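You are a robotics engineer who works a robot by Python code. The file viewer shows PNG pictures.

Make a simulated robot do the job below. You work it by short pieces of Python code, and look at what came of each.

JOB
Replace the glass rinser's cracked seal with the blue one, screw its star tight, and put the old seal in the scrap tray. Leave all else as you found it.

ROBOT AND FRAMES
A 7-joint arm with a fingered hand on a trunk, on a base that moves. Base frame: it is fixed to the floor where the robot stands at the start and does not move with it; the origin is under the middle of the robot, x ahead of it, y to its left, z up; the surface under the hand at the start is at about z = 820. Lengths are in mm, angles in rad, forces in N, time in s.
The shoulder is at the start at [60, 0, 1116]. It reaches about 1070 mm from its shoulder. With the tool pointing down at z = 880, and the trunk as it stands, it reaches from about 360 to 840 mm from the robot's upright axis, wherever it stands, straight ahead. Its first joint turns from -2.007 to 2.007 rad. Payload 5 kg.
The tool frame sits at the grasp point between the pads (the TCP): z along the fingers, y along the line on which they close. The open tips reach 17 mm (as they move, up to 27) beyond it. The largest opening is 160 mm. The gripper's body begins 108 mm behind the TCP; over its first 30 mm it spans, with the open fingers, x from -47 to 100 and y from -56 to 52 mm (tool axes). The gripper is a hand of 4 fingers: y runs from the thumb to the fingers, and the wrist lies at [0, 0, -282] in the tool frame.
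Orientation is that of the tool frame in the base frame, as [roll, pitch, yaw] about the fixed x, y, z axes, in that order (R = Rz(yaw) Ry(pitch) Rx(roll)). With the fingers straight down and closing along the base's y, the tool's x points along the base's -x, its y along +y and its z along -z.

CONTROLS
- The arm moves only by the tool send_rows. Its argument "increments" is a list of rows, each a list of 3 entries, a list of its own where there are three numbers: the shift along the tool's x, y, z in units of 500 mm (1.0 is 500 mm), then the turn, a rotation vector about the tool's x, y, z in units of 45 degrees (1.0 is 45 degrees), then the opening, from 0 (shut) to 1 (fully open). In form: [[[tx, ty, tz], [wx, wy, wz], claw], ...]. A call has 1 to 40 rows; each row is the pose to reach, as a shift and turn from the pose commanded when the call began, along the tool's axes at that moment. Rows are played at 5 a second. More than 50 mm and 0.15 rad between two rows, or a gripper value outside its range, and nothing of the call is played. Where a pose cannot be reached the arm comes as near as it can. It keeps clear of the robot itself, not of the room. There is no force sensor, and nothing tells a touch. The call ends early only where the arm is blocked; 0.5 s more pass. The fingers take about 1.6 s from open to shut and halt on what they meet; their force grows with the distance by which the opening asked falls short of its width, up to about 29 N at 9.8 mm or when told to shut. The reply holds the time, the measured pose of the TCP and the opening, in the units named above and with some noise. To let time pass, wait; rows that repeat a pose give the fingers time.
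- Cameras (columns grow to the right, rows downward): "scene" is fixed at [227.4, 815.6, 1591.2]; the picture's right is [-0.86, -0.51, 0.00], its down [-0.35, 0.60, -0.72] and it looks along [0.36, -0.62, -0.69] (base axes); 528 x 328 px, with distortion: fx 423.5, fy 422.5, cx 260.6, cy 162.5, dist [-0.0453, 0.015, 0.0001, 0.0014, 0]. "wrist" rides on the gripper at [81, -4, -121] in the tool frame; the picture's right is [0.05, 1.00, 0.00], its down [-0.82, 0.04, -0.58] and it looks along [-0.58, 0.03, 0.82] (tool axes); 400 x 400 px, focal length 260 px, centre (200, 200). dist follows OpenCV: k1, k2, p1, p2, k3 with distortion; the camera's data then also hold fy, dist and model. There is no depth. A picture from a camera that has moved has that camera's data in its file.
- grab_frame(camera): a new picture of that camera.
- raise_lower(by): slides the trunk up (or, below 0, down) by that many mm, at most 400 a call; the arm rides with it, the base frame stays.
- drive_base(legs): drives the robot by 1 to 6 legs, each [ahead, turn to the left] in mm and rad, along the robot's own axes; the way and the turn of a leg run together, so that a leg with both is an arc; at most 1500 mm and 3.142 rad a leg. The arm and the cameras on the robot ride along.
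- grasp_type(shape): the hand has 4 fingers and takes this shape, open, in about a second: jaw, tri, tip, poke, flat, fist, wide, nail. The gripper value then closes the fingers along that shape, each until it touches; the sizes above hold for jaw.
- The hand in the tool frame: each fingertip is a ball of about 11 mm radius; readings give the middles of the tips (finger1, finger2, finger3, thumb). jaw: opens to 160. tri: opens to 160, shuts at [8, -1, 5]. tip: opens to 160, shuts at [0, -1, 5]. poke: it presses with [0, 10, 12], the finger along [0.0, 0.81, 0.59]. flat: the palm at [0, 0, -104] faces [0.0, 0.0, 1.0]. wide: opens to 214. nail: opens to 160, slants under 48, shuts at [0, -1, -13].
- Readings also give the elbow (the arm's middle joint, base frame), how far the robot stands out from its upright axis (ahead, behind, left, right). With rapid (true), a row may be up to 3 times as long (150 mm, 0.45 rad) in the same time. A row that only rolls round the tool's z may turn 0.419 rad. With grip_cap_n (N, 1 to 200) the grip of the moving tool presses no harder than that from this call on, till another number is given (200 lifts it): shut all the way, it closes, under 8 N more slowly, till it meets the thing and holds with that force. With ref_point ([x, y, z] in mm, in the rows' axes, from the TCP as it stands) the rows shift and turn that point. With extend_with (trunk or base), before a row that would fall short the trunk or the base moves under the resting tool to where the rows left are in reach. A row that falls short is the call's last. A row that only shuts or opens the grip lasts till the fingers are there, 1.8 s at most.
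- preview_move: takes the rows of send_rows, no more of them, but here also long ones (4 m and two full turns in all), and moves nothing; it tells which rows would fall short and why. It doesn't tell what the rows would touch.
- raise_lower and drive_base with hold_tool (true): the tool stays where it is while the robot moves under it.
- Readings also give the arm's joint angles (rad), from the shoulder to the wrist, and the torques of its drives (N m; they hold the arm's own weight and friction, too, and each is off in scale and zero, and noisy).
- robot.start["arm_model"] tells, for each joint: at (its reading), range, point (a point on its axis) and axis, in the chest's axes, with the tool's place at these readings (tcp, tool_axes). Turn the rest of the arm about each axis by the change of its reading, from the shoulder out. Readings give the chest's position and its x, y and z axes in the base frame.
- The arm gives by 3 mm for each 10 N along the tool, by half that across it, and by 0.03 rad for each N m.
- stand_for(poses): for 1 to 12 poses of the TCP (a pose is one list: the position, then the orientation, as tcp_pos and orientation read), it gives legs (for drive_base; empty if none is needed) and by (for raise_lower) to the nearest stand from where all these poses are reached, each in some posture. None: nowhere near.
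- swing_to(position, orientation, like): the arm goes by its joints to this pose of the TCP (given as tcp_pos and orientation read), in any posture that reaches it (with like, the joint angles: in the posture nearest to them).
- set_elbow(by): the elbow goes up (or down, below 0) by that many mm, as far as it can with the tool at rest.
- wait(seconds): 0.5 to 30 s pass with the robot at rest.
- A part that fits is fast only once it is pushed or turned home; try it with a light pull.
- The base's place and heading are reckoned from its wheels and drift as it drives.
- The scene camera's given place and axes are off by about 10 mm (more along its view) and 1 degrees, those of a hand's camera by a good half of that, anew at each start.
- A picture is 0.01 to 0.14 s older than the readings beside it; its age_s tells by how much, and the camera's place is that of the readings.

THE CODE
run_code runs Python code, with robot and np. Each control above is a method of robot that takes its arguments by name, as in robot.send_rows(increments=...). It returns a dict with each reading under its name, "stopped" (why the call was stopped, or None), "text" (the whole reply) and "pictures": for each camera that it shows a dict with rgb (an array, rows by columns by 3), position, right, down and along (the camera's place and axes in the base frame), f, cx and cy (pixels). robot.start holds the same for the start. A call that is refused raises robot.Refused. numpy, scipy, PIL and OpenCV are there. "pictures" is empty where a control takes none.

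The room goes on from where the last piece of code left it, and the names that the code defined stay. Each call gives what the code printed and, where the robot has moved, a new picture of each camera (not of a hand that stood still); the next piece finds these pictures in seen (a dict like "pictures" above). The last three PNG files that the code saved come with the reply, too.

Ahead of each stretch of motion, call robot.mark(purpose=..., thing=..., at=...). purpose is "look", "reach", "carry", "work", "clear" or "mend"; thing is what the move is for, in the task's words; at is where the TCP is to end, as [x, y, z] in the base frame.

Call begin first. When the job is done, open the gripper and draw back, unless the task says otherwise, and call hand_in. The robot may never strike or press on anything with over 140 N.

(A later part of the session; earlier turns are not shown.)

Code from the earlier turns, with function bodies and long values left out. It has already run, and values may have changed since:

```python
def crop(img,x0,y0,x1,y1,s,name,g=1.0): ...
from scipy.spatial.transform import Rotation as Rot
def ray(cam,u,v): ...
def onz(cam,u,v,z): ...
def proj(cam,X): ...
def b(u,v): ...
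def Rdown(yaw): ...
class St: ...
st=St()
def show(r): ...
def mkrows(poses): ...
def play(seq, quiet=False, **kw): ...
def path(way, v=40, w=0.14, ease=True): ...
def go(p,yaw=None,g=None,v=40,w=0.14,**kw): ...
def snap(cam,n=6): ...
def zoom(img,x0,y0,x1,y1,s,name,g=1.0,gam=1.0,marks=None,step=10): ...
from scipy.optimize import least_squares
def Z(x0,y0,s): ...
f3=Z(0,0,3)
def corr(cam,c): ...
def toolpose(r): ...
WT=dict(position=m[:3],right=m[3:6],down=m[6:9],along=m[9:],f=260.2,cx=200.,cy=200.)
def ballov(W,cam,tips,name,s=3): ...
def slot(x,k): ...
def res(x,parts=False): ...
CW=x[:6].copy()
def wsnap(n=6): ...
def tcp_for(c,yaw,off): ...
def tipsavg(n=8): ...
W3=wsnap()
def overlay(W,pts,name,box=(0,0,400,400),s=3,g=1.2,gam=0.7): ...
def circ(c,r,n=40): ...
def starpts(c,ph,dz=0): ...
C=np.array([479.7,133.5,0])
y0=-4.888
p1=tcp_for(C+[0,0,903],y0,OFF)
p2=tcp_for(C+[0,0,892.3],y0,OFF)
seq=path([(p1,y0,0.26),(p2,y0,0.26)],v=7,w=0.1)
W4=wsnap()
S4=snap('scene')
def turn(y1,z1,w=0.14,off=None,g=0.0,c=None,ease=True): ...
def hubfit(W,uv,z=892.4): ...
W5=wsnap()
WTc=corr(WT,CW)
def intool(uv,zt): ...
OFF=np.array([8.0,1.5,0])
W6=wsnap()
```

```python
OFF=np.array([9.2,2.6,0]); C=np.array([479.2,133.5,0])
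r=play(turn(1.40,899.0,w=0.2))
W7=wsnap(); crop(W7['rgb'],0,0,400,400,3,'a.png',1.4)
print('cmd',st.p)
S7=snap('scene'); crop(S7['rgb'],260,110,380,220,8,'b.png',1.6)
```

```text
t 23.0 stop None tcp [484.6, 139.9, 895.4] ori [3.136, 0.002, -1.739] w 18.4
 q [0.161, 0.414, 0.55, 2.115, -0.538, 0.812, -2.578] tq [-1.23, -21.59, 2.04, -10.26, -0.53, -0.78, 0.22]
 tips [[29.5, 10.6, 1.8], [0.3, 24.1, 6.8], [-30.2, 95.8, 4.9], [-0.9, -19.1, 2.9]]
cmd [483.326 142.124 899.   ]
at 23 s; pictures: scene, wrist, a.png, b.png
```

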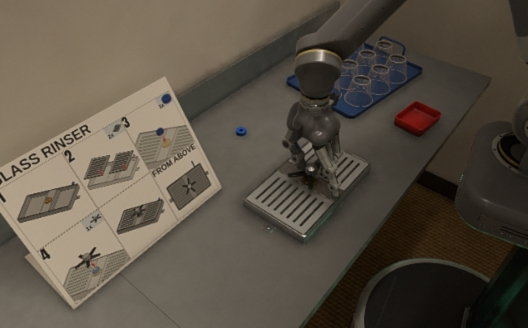

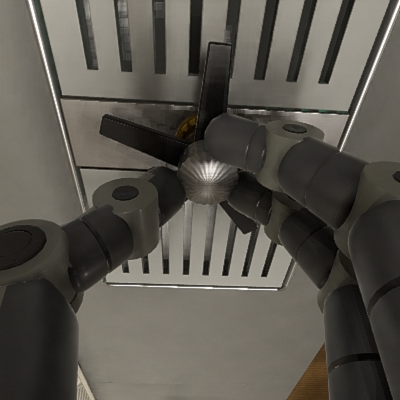

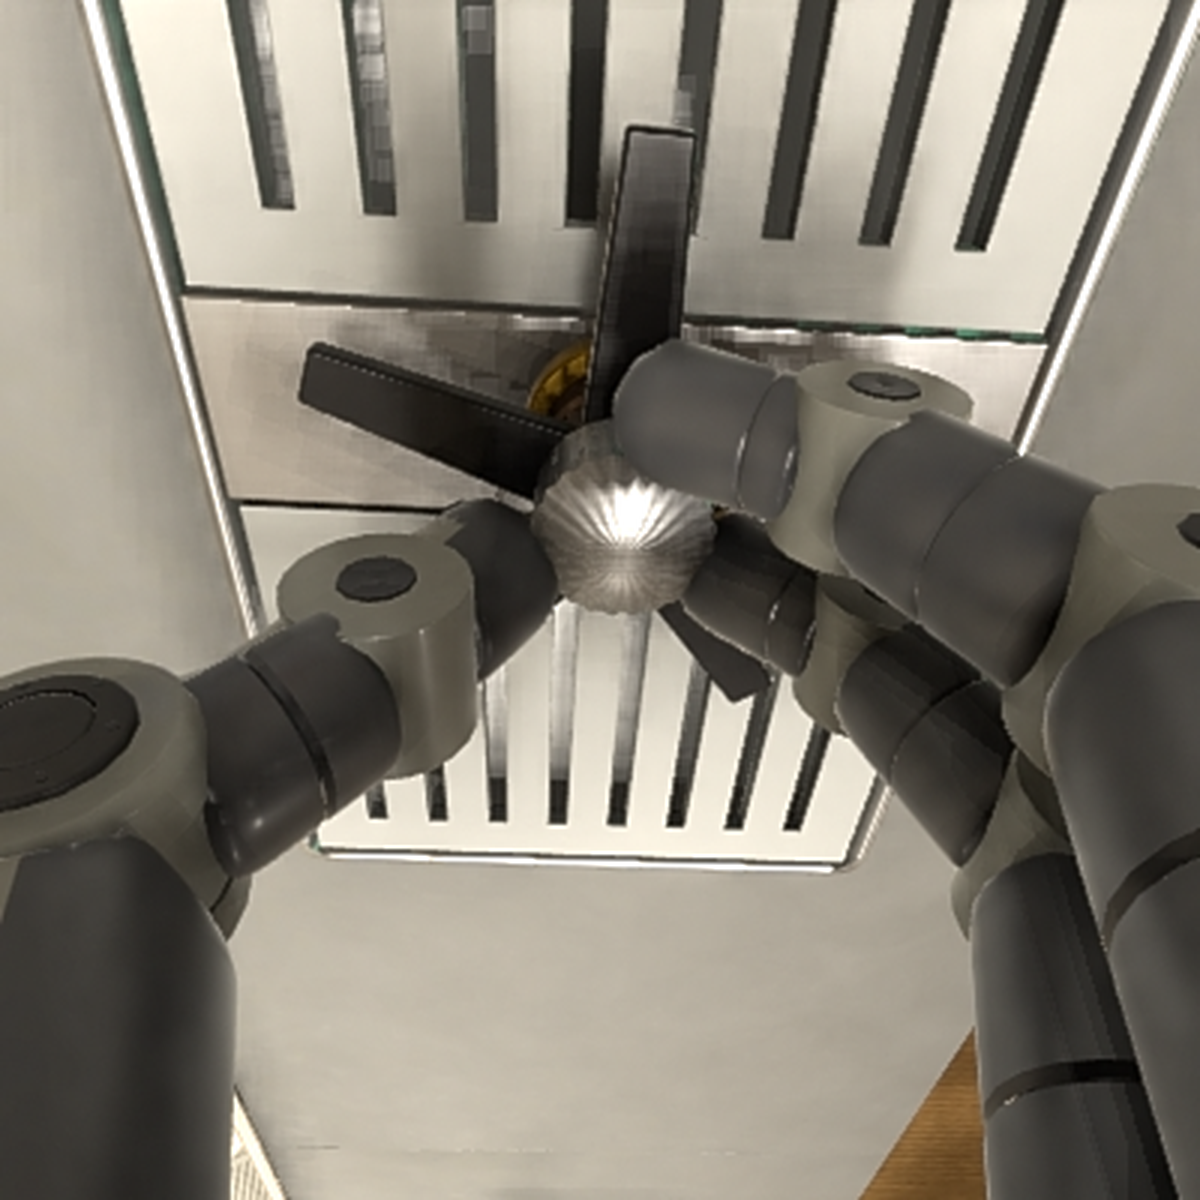

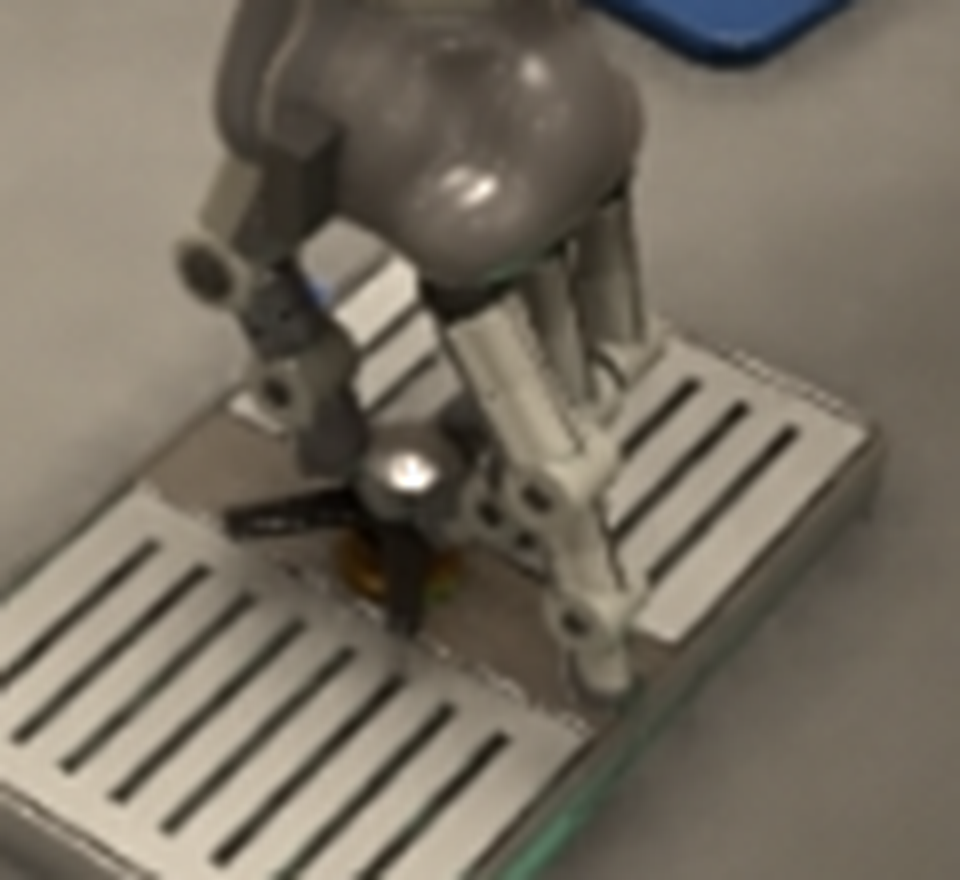

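```python
OFF=np.array([8.6,3.0,0]); C=np.array([479.4,133.0,0])
seq=turn(2.0,899.0,w=0.15)
print(robot.preview_move(increments=mkrows([(p,Rdown(y),g) for p,y,g in seq]))['text'])
r=play(seq)
W8=wsnap(); crop(W8['rgb'],0,0,400,400,3,'a.png',1.4)
print('cmd',st.p)
def tcp_from(W):
    # tool pose from an (averaged, corrected) wrist camera
    A=np.array([W['right'],W['down'],W['along']]).T; B=np.array([WTc['right'],WTc['down'],WTc['along']]).T
    R=A@B.T; return W['position']-R@WTc['position'],R
for W in (W3,W4,W5,W6,W7,W8): print(tcp_from(W)[0])
```

```text
every row is in reach
fingertips at the last pose, as now bent (base frame): [[481.0, 110.0, 897.0], [457.0, 132.0, 892.0], [380.0, 130.0, 894.0], [496.0, 150.0, 896.0]]
t 24.5 stop None tcp [478.0, 142.6, 896.1] ori [3.139, -0.003, -1.142] w 18.3
 q [0.379, 0.485, 0.82, 2.128, -0.756, 0.869, -3.012] tq [-0.26, -20.32, 2.93, -9.35, -1.14, -0.75, 0.22]
 tips [[29.5, 10.6, 1.8], [0.3, 24.1, 6.8], [-30.2, 95.8, 4.9], [-0.9, -19.1, 2.9]]
cmd [478.549 142.068 899.   ]
[477.694 140.63  914.688]
[480.854 141.741 895.193]
[475.779 141.163 893.756]
[477.578 124.488 895.761]
[482.11  141.529 896.029]
[478.299 143.166 896.42 ]
at 25 s; pictures: scene, wrist, a.png
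```

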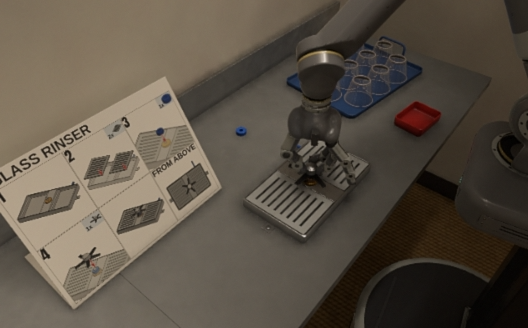

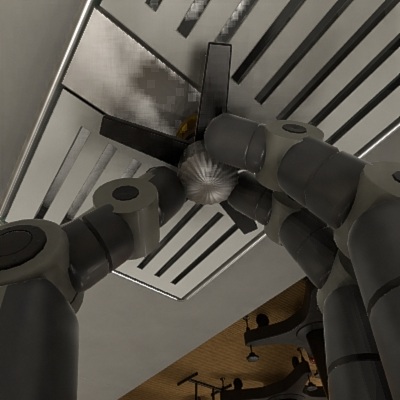

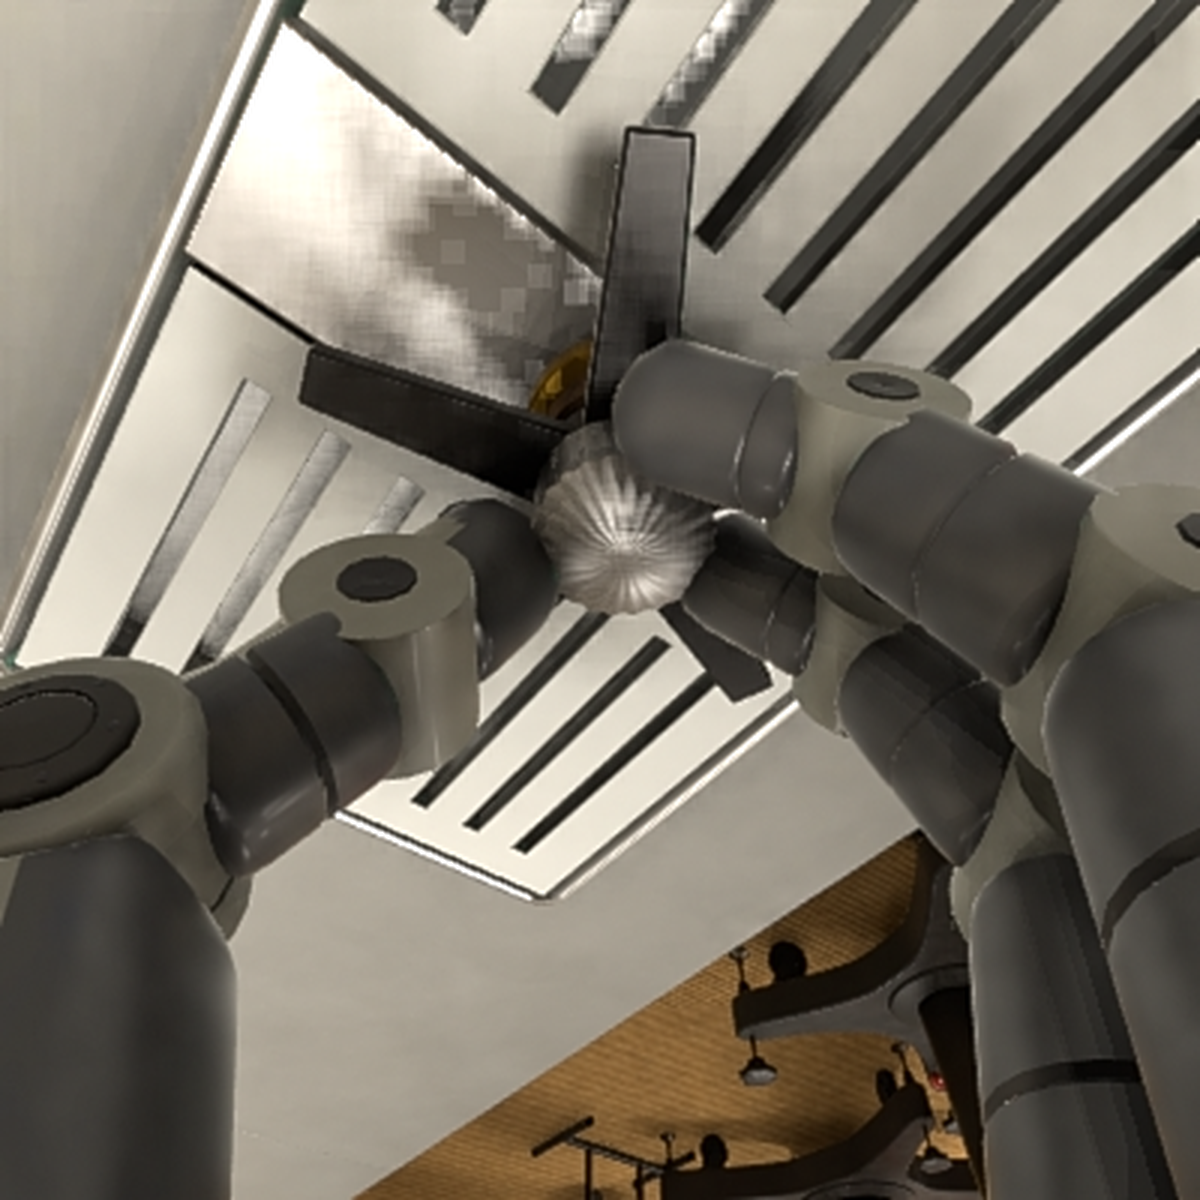

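```python
robot.mark(purpose='reach',thing="glass rinser's star",at=[float(v) for v in tcp_for(C+[0,0,897],-4.25,[8,-1,0])])
p=st.p.copy(); p[2]=897.5
seq=[(p,st.yaw,0.27)]
r=play(seq,quiet=True); print(r['grip_width'],r['tcp_pos'])
OFF=np.array([8.0,-0.5,0]); C=np.array([479.4,133.2,0])
ya,yb=2.0,2.0-2*np.pi+0.03
n=22; sp=np.ones(n); sp[[0,-1]]=0.25; sp[[1,-2]]=0.6; t=np.cumsum(sp)/sp.sum()
zs=np.full(n,906.); zs[0]=903; zs[-1]=902
seq=[(tcp_for(C+[0,0,901],ya,OFF),ya,0.27)]+[(tcp_for(C+[0,0,z],ya+(yb-ya)*k,OFF),ya+(yb-ya)*k,0.27) for k,z in zip(t,zs)]+[(tcp_for(C+[0,0,897.3],yb,OFF),yb,0.27)]
r=play(seq)
W9=wsnap(); crop(W9['rgb'],0,0,400,400,3,'a.png',1.4); print(st.p)
```

```text
28.9 [477.4, 143.5, 897.9]
Traceback (most recent call last):
  File "code16", line 10, in <module>
    r=play(seq)
  File "code3", line 21, in play
    r=robot.send_rows(increments=mkrows([(p,Rdown(y),g) for p,y,g in part]),**kw)
Refused: row 3 steps farther than a row can; nothing moved
at 26 s; pictures: scene, wrist
```

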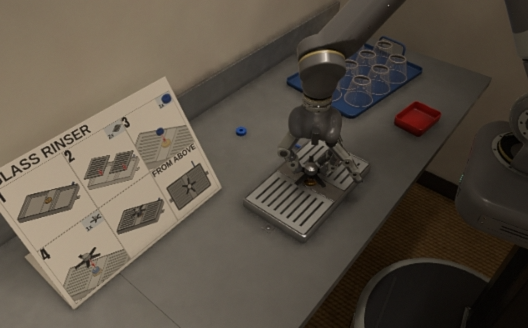

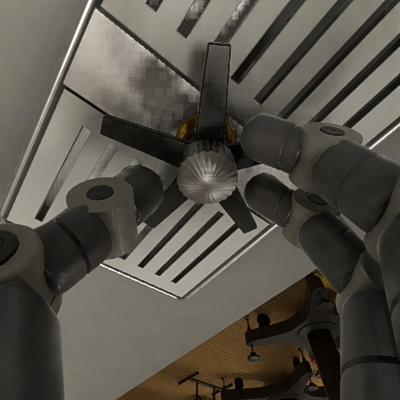

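```python
def rewind(yb,zup,zend,g,offb,c):
    ya=st.yaw; s=np.sign(yb-ya); pa=st.p.copy(); pb=tcp_for([c[0],c[1],zend],yb,offb)
    top=np.array([(pa[0]+pb[0])/2,(pa[1]+pb[1])/2,zup])
    if np.linalg.norm(top[:2]-c[:2])>4: top[:2]=c[:2]+(top[:2]-c[:2])*4/np.linalg.norm(top[:2]-c[:2])
    seq=[(np.r_[(pa[:2]*2+top[:2])/3,pa[2]+0.6*(zup-pa[2])],ya,g),(top,ya+s*0.12,g)]
    m0,m1=ya+s*0.12,yb-s*0.14; n=int(np.ceil(abs(m1-m0)/0.33))+1
    sp=np.ones(n); sp[[0,-1]]=0.65; t=np.cumsum(sp)/sp.sum()
    seq+=[(top,m0+(m1-m0)*k,g) for k in t]
    seq+=[(np.r_[pb[:2],zup-0.3*(zup-zend)],yb,g),(np.r_[pb[:2],zup-0.75*(zup-zend)],yb,g),(pb,yb,g)]
    return seq
r=play(rewind(yb,906,897.3,0.27,OFF,C))
W9=wsnap(); crop(W9['rgb'],0,0,400,400,3,'a.png',1.4); print(st.p)
```

```text
t 30.8 stop None tcp [475.0, 140.2, 898.4] ori [3.141, -0.003, -1.115] w 44.0
 q [-0.656, 0.361, -0.37, 2.145, 0.0, 0.775, 2.634] tq [-1.36, -19.24, -2.77, -7.11, -0.29, -0.43, 0.27]
 tips [[30.6, 32.4, 6.1], [-0.3, 32.1, 6.3], [-29.6, 122.5, -12.9], [0.0, -33.6, 4.0]]
[475.406 140.15  897.3  ]
at 31 s; pictures: scene, wrist, a.png
```

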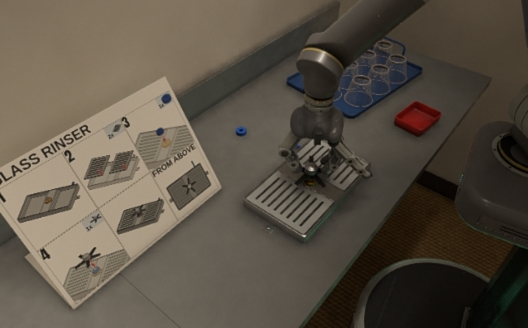

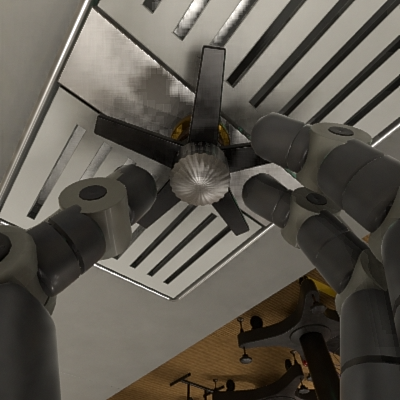

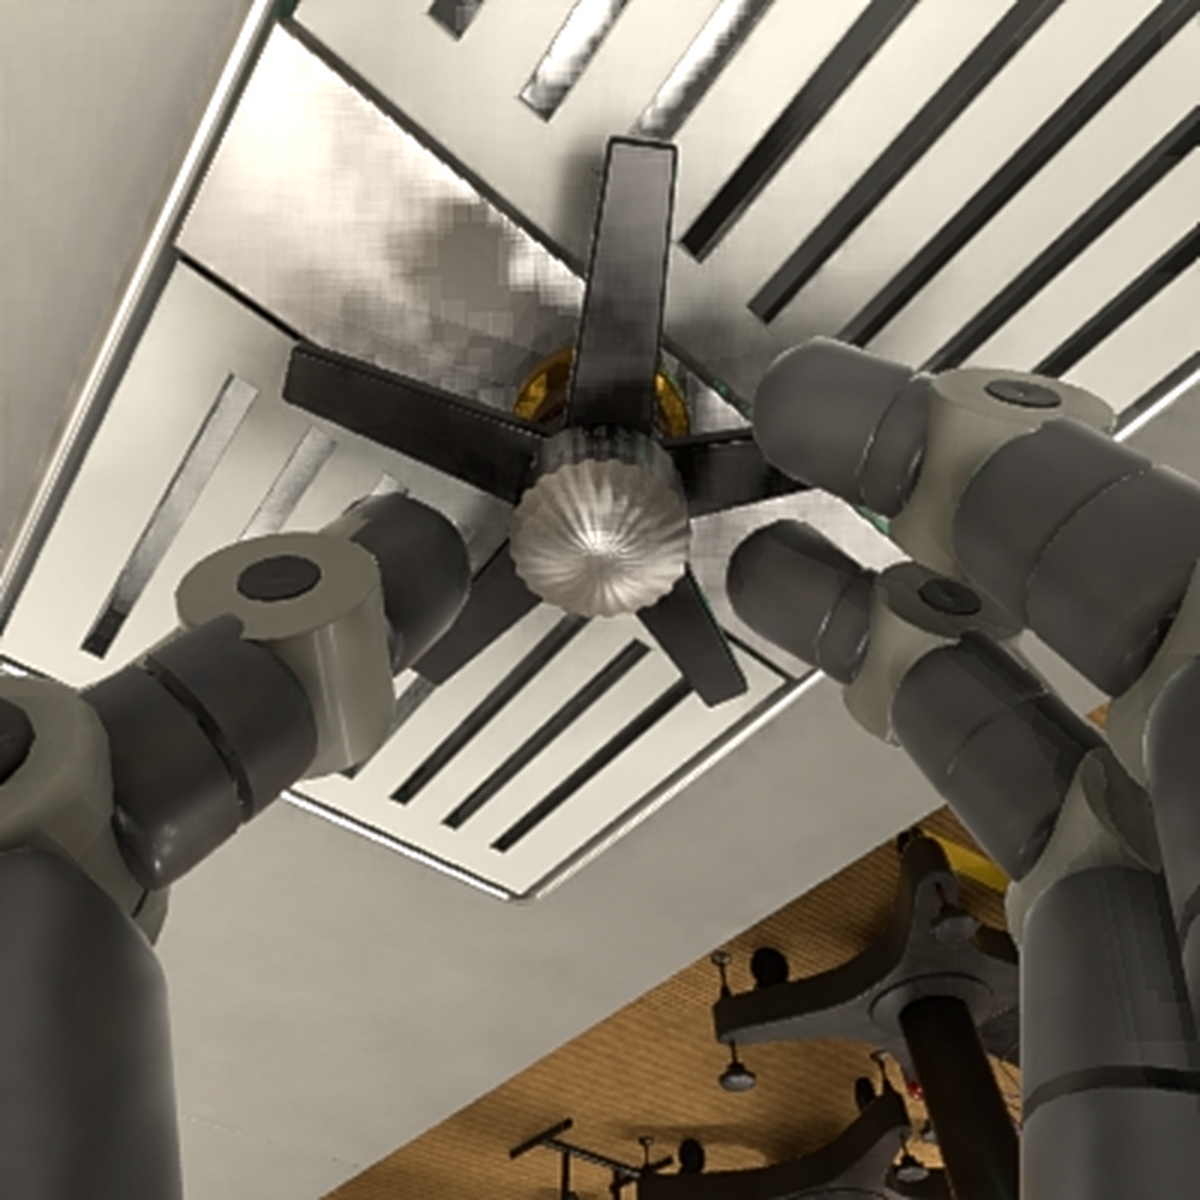

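```python
r=play([(st.p,st.yaw,0.0)])
robot.mark(purpose='work',thing="glass rinser's star",at=[float(v) for v in tcp_for(C+[0,0,901],-1.0,OFF)])
OFF=np.array([8.5,0.8,0])
for y1,z1_ in((-2.9,901.0),(-1.6,901.8)):
    r=play(turn(y1,z1_,w=0.17)); print('cmd',st.p)
    if st.p[2]-r['tcp_pos'][2]<1.0: break
W10=wsnap(); crop(W10['rgb'],0,0,400,400,3,'a.png',1.4)
```

```text
t 32.3 stop None tcp [475.0, 140.3, 898.6] ori [-3.139, -0.003, -1.114] w 21.8
 q [-0.656, 0.361, -0.368, 2.145, 0.0, 0.775, 2.632] tq [-1.46, -17.98, -2.71, -7.17, -0.38, -0.53, 0.22]
 tips [[30.5, 12.5, 6.7], [0.2, 24.0, 6.0], [-30.6, 121.4, -12.3], [0.0, -25.9, 3.5]]
t 34.5 stop None tcp [470.4, 133.3, 899.6] ori [3.138, 0.002, 0.249] w 11.9
 q [-0.398, 0.328, -0.091, 2.161, -0.155, 0.764, 1.4] tq [1.14, -21.41, -3.93, -9.48, -1.29, -0.33, 0.22]
 tips [[30.4, -12.9, -3.4], [0.6, 23.0, 7.4], [-30.1, 95.6, 5.2], [0.6, -21.7, 3.1]]
cmd [470.955 131.943 901.   ]
t 36.7 stop None tcp [476.4, 125.2, 898.5] ori [-3.138, 0.004, 1.545] w 11.4
 q [-0.152, 0.337, 0.159, 2.15, -0.288, 0.77, 0.195] tq [-0.23, -23.08, -1.1, -11.49, -0.99, -1.3, 0.29]
 tips [[29.7, -13.9, -2.5], [0.6, 23.0, 7.4], [-30.8, 95.0, 5.3], [0.1, -20.0, 3.3]]
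cmd [478.352 124.727 901.8  ]
at 37 s; pictures: scene, wrist, a.png
```

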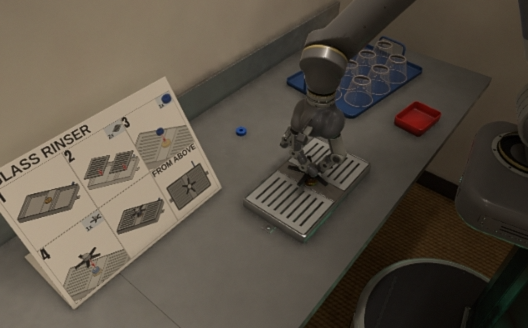

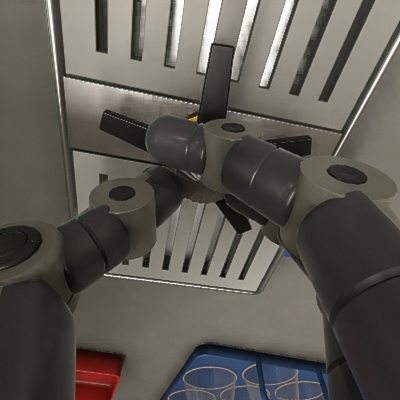

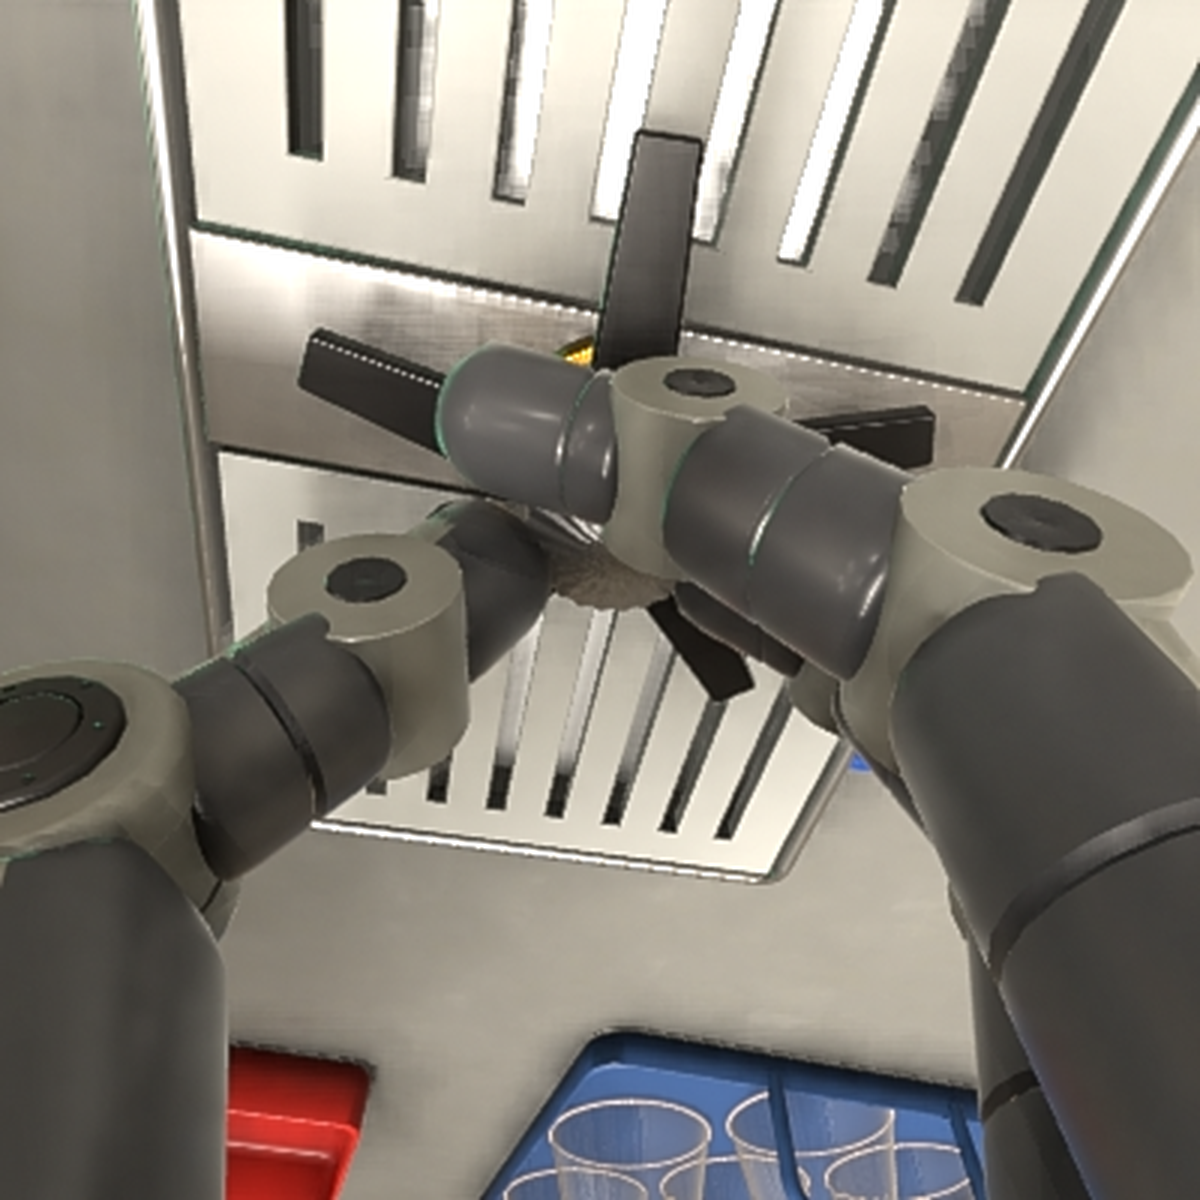

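```python
def starfit(obs,tilt=False,f=f3):
    # obs: {k:[left/ccw corner, other]} arms numbered by rising tool angle; corners in order (lower angle, higher angle)
    def model(x):
        Rt=Rot.from_rotvec([x[4],x[5],0]).as_matrix() if tilt else np.eye(3)
        X=[];U=[]
        for k,ps in obs.items():
            an=x[3]+k*2*np.pi/5; e=np.array([np.cos(an),np.sin(an),0]); n=np.array([-e[1],e[0],0])
            for sg,p in zip((-1,1),ps):
                if p is None: continue
                X.append(x[:3]+Rt@(55.1*e+sg*4.4*n)); U.append(f(*p))
        return (proj(WTc,X)-U).ravel()
    s=least_squares(model,[8,0,17,0]+([0,0] if tilt else [])); return s.x,np.sqrt(np.mean(s.fun**2))
o4={0:[(586,130),(653,132)],-1:[(277,411),(288,361)],2:[(762,683),(728,700)]}
o8={0:[(627,130),(694,134)],-1:[(301,400),(311,350)],2:[(772,684),(737,701)]}
o9={0:[(610,142),(677,147)],-1:[(283,398),(296,347)],2:[(747,691),(711,707)]}
o10={0:[(638,133),(702,141)],-1:[(299,383),(314,336)],1:[(932,416),(932,462)],2:[(752,685),(718,701)]}
for o,W in((o4,W4),(o8,W8),(o9,W9),(o10,W10)):
    x,e=starfit(o); print(x,e,'armtop z',tcp_from(W)[0][2]-x[2], starfit(o,True))
```

```text
[ 8.342 -0.372 18.052 -0.003] 0.4892830128720949 armtop z 877.1406937618025 (array([ 8.303, -0.43 , 18.223, -0.004, -0.007, -0.008]), np.float64(0.3951395101827667))
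[ 8.584  3.247 18.324  0.03 ] 0.3531080523042923 armtop z 878.0959676317848 (array([ 8.698,  3.198, 17.7  ,  0.028, -0.024,  0.026]), np.float64(0.3129913371627542))
[ 6.985 -0.361 19.111  0.059] 0.4923180217004906 armtop z 878.494036266187 (array([ 7.028, -0.423, 18.839,  0.057, -0.021,  0.01 ]), np.float64(0.41335645121058423))
[ 8.015  2.092 20.029  0.079] 0.43077978061857247 armtop z 878.7026353886537 (array([ 8.029,  2.034, 20.066,  0.078, -0.009,  0.009]), np.float64(0.3860803698892866))
at 37 s; pictures: none, as the robot has not moved
```

```python
OFF=np.array([8.2,2.0,0]); C=np.array([479.2,133.2,0])
for y1,z1_ in((0.0,902.0),(1.7,902.4)):
    r=play(turn(y1,z1_,w=0.19)); print('cmd',st.p)
    if st.p[2]-r['tcp_pos'][2]<1.0: break
W11=wsnap(); crop(W11['rgb'],0,0,400,400,3,'a.png',1.4)
S11=snap('scene'); crop(S11['rgb'],260,110,380,220,8,'b.png',1.6)
```

```text
t 39.0 stop None tcp [487.8, 131.8, 899.9] ori [3.14, 0.0, -3.133] w 10.5
 q [0.154, 0.396, 0.511, 2.117, -0.508, 0.81, -1.237] tq [-0.81, -21.81, 2.25, -11.9, -0.68, -1.49, 0.28]
 tips [[29.7, -13.9, -2.5], [0.6, 23.0, 7.4], [-30.8, 95.0, 5.3], [0.1, -20.0, 3.3]]
cmd [487.4 131.2 902. ]
t 41.3 stop None tcp [480.2, 142.7, 901.2] ori [-3.142, 0.004, -1.434] w 10.1
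 q [0.414, 0.487, 0.857, 2.128, -0.768, 0.88, -2.717] tq [-0.02, -18.63, 3.9, -8.28, -0.7, -0.03, 0.24]
 tips [[29.7, -13.9, -2.5], [0.6, 23.0, 7.4], [-30.8, 95.0, 5.3], [0.1, -20.0, 3.3]]
cmd [480.127 141.589 902.4  ]
at 41 s; pictures: scene, wrist, a.png, b.png
```

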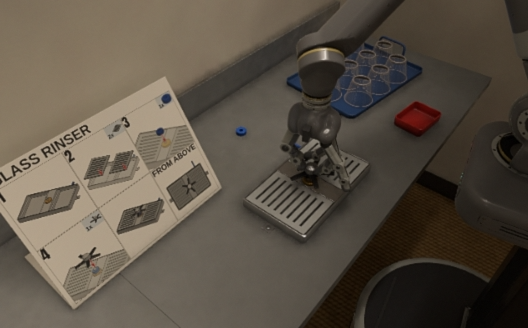

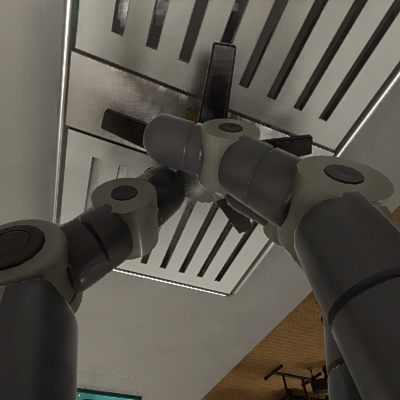

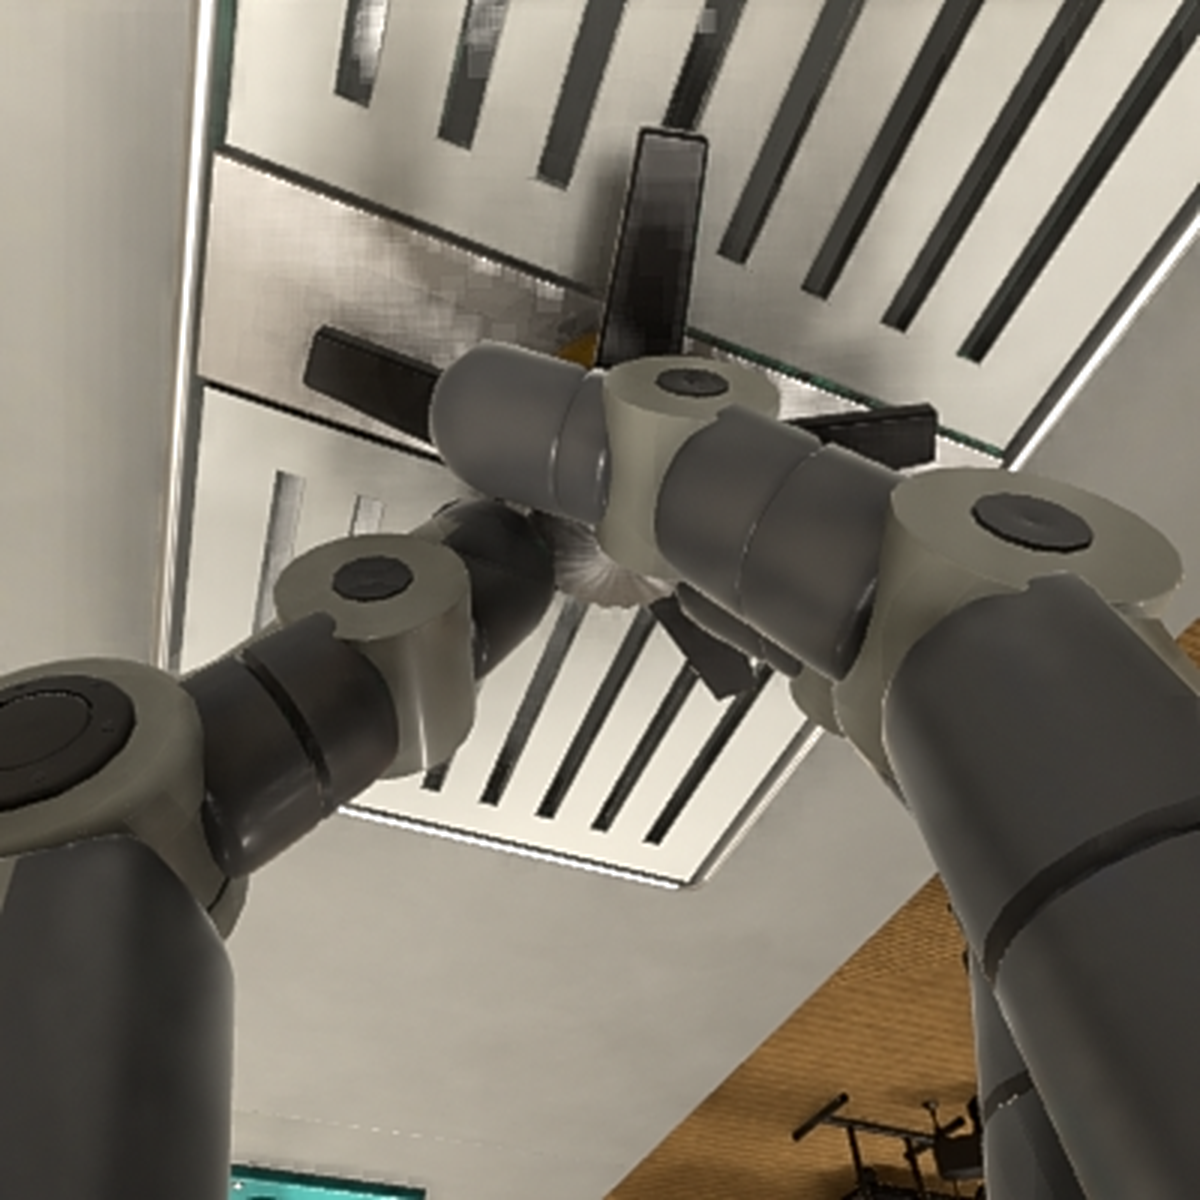

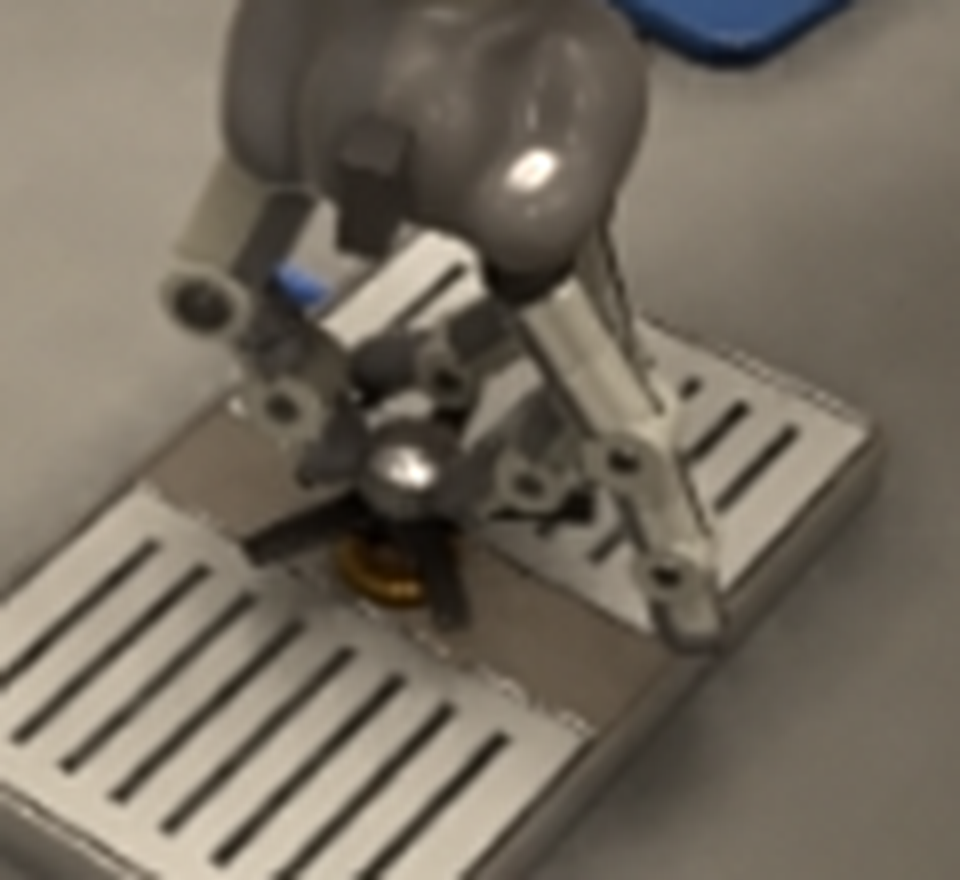

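```python
r=play(turn(1.9,906.0,w=0.1)); print('cmd',st.p)
W12=wsnap(); crop(W12['rgb'],0,0,400,400,3,'a.png',1.4)
S12=snap('scene'); crop(S12['rgb'],260,110,380,220,8,'b.png',1.6)
```

```text
t 42.2 stop None tcp [478.3, 141.6, 900.6] ori [3.14, -0.001, -1.238] w 9.7
 q [0.443, 0.497, 0.895, 2.133, -0.803, 0.894, -2.89] tq [0.39, -21.28, 3.71, -10.07, -1.15, 0.34, 0.2]
 tips [[29.7, -13.9, -2.5], [0.6, 23.0, 7.4], [-30.8, 95.0, 5.3], [0.8, -19.3, 4.4]]
cmd [478.442 141.606 906.   ]
at 42 s; pictures: scene, wrist, a.png, b.png
```

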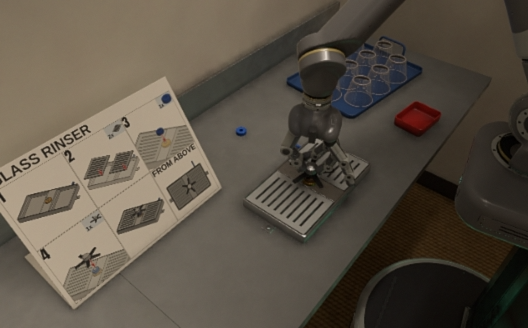

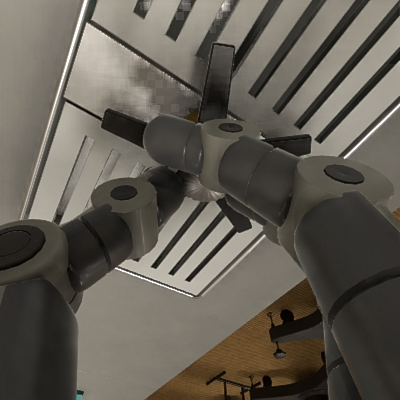

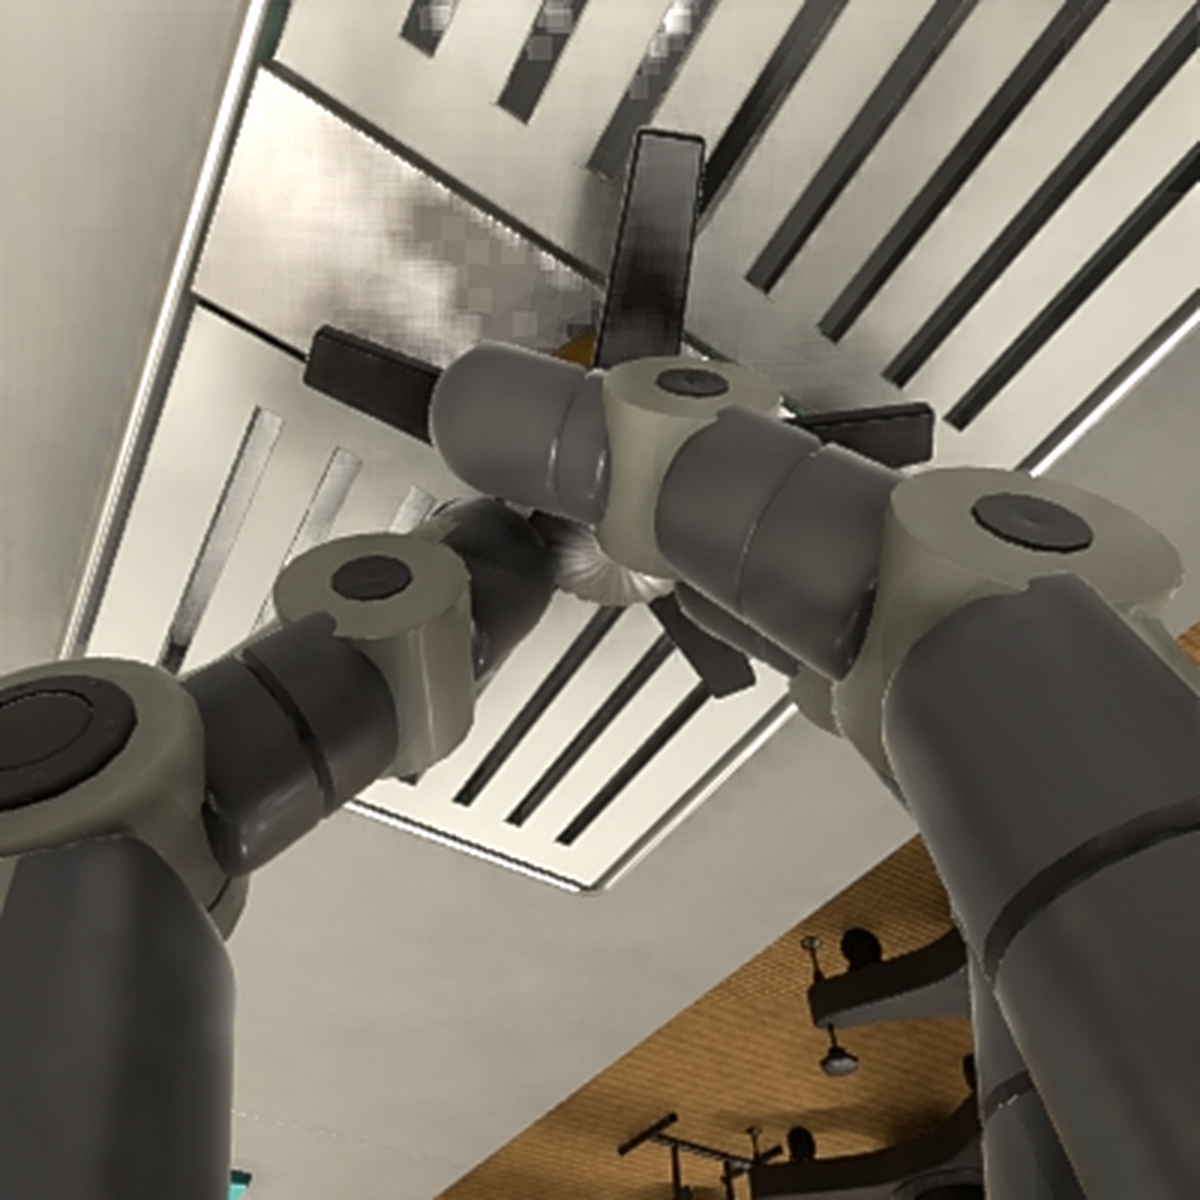

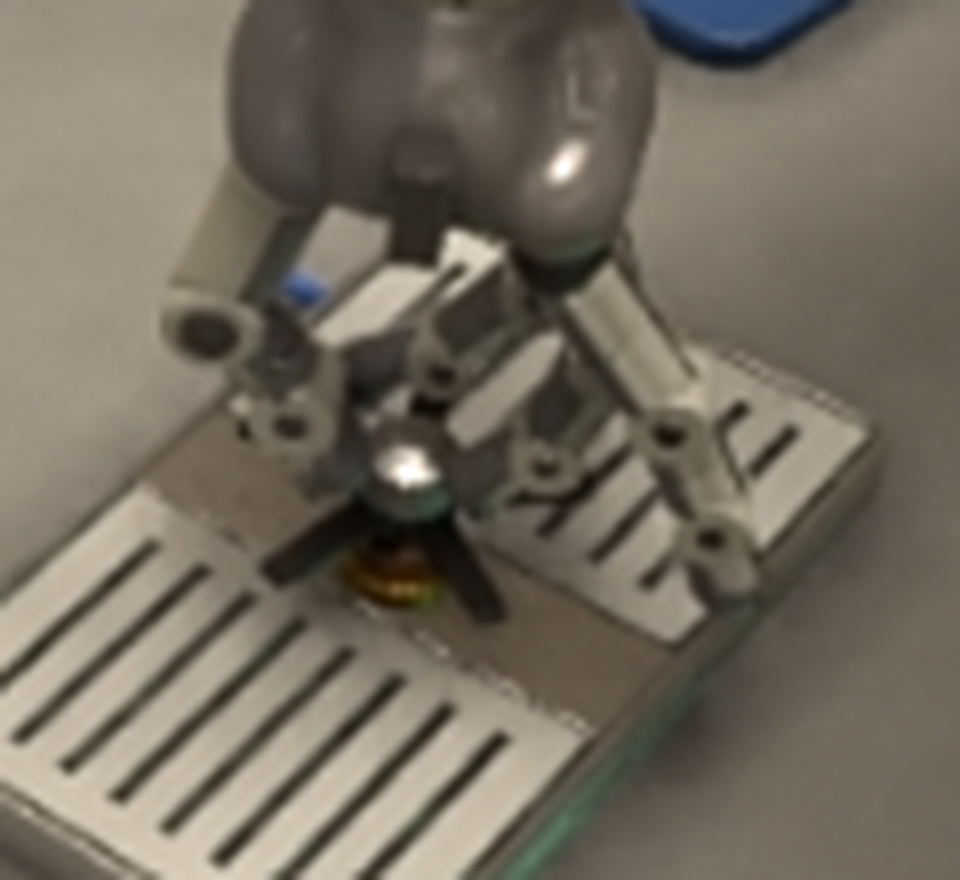

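```python
o12={0:[(638,132),(704,139)],-1:[(305,381),(320,332)],1:[(931,412),(932,459)],2:[(755,682),(720,698)]}
x,e=starfit(o12); print(x,e,'armtop z',tcp_from(W12)[0][2]-x[2])
yb=1.9-2*np.pi
robot.mark(purpose='reach',thing="glass rinser's star",at=[float(v) for v in tcp_for(C+[0,0,896],yb,[8,-1,0])])
p=st.p.copy(); p[2]=901.5
r=play([(p,st.yaw,0.27)],quiet=True); print(r['grip_width'],r['fingertips'])
if r['fingertips'][0][1]<18:
    r=play([(p,st.yaw,0.27)],quiet=True); print(r['grip_width'],r['fingertips'])
OFF=np.array([8.3,-0.5,0])
seq=rewind(yb,908,896.0,0.27,OFF,C); seq=seq[:-3]+[(p_,y_,0.235) for p_,y_,g_ in seq[-3:]]
r=play(seq); print(st.p)
W13=wsnap(); crop(W13['rgb'],0,0,400,400,3,'a.png',1.4)
```

```text
[ 8.072  2.549 21.293  0.078] 0.5194660645783058 armtop z 880.3946964687227
11.9 [[30.1, -12.9, -3.0], [-0.1, 25.2, 6.5], [-30.8, 95.0, 5.3], [0.1, -22.2, 4.1]]
42.4 [[29.4, 31.6, 5.8], [0.4, 31.7, 5.8], [-29.7, 119.9, -11.3], [-0.4, -35.5, 4.1]]
t 49.2 stop None tcp [477.6, 142.8, 895.6] ori [3.14, 0.001, -1.243] w 36.3
 q [-0.623, 0.367, -0.333, 2.136, -0.01, 0.775, 2.773] tq [-1.61, -19.09, -2.22, -7.67, -0.34, -0.37, 0.26]
 tips [[29.5, 29.0, 6.6], [0.1, 28.9, 5.9], [-30.7, 125.2, -14.3], [-0.1, -31.1, 3.6]]
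[476.044 140.893 896.   ]
at 49 s; pictures: scene, wrist, a.png
```

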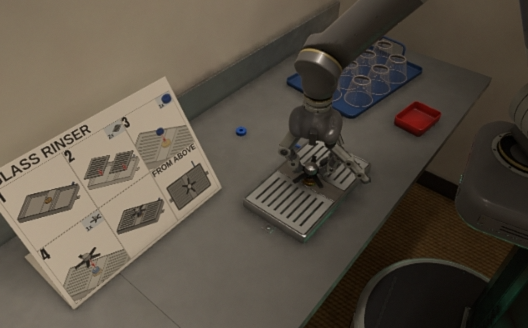

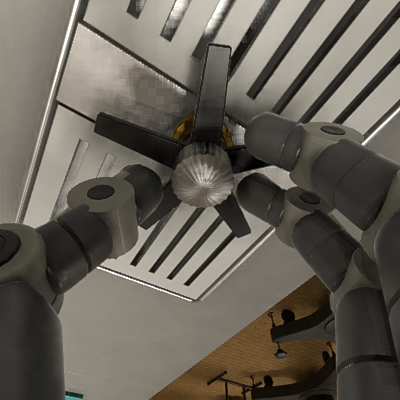

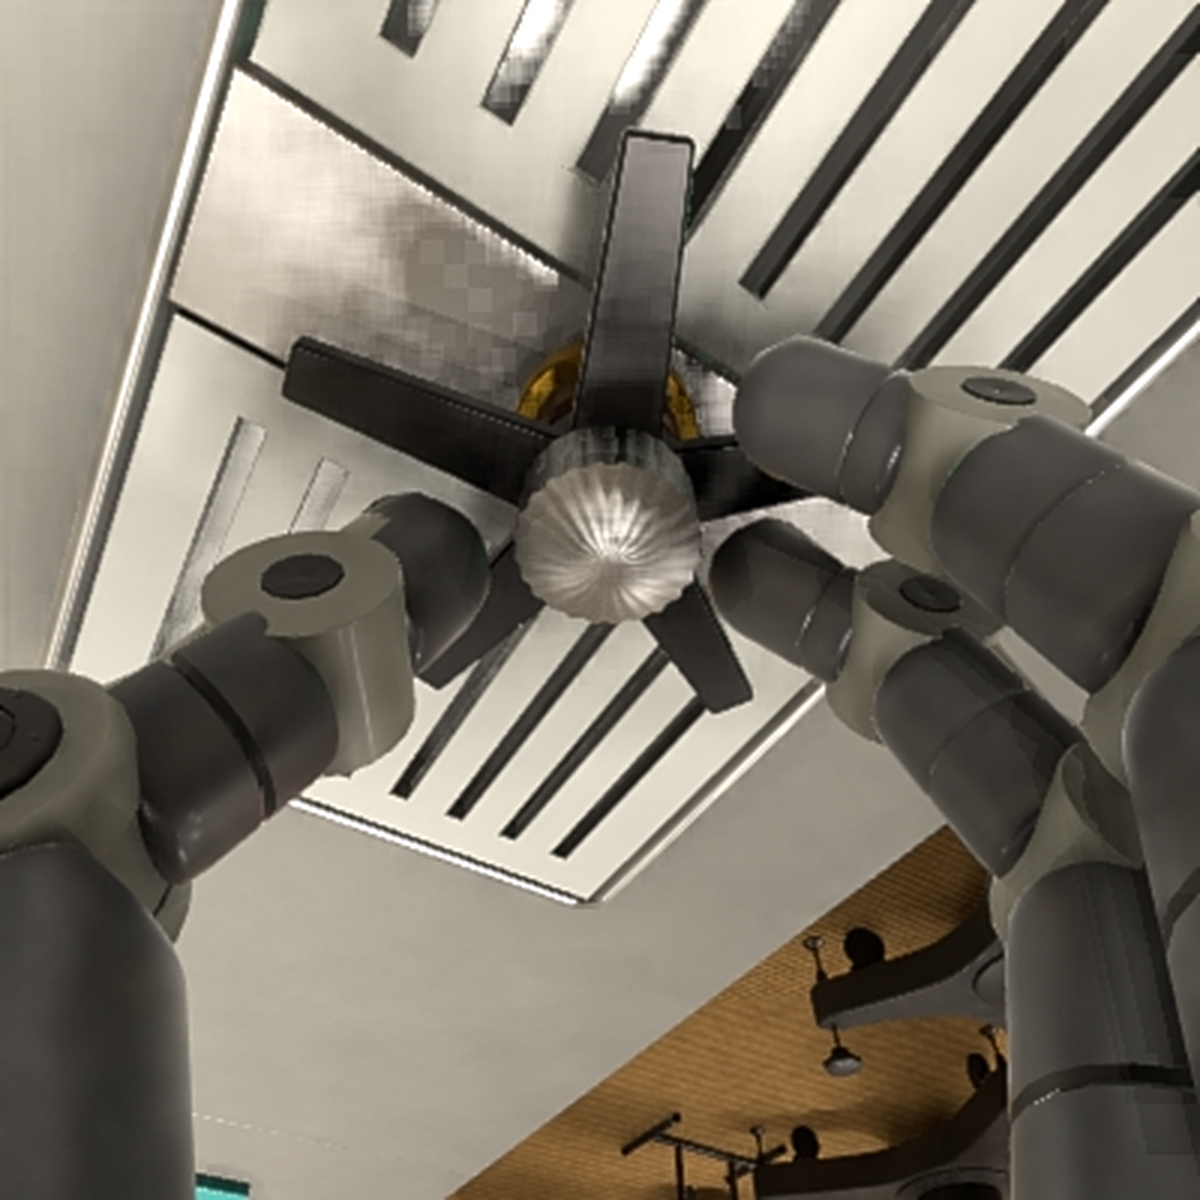

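```python
o13={0:[(625,132),(693,138)],-1:[(283,394),(297,344)],2:[(753,697),(715,713)]}
x,e=starfit(o13); print(x,e,'armtop z',tcp_from(W13)[0][2]-x[2])
r=play([(st.p,st.yaw,0.0)])
robot.mark(purpose='work',thing="glass rinser's star",at=[float(v) for v in tcp_for(C+[0,0,901],-1.0,OFF)])
OFF=np.array([8.5,1.2,0])
for y1,z1_ in((-2.6,900.8),(-1.0,901.2)):
    r=play(turn(y1,z1_,w=0.19)); print('cmd',st.p)
    if st.p[2]-r['tcp_pos'][2]<1.2: break
W14=wsnap(); crop(W14['rgb'],0,0,400,400,3,'a.png',1.4)
```

```text
[ 8.373  0.803 15.998  0.069] 0.3777012515167216 armtop z 879.8895812773817
t 50.5 stop None tcp [476.4, 141.3, 896.0] ori [3.14, 0.001, -1.243] w 16.9
 q [-0.623, 0.365, -0.333, 2.138, -0.012, 0.777, 2.773] tq [-1.82, -18.88, -3.41, -7.51, -0.49, -0.68, 0.27]
 tips [[29.4, 13.4, 7.3], [0.6, 22.6, 7.8], [-30.7, 125.2, -14.3], [0.1, -24.5, 5.1]]
t 53.1 stop None tcp [470.6, 130.5, 898.2] ori [3.13, 0.0, 0.546] w 15.4
 q [-0.297, 0.328, 0.017, 2.168, -0.218, 0.747, 1.164] tq [-1.22, -23.28, -0.55, -11.84, -0.36, -0.8, 0.24]
 tips [[30.3, 10.0, 5.8], [-0.4, 21.6, 5.7], [-29.7, 98.8, 2.9], [-0.2, -22.0, 4.2]]
cmd [471.298 129.847 900.8  ]
t 55.4 stop None tcp [483.2, 127.2, 897.6] ori [3.134, -0.004, 2.15] w 15.2
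 q [0.005, 0.36, 0.33, 2.14, -0.379, 0.768, -0.332] tq [-0.26, -23.73, -1.1, -11.37, -1.21, -0.57, 0.2]
 tips [[30.3, 10.0, 5.8], [0.2, 21.5, 7.5], [-29.7, 98.8, 2.9], [-0.2, -22.0, 4.2]]
cmd [482.783 125.399 901.2  ]
at 55 s; pictures: scene, wrist, a.png
```

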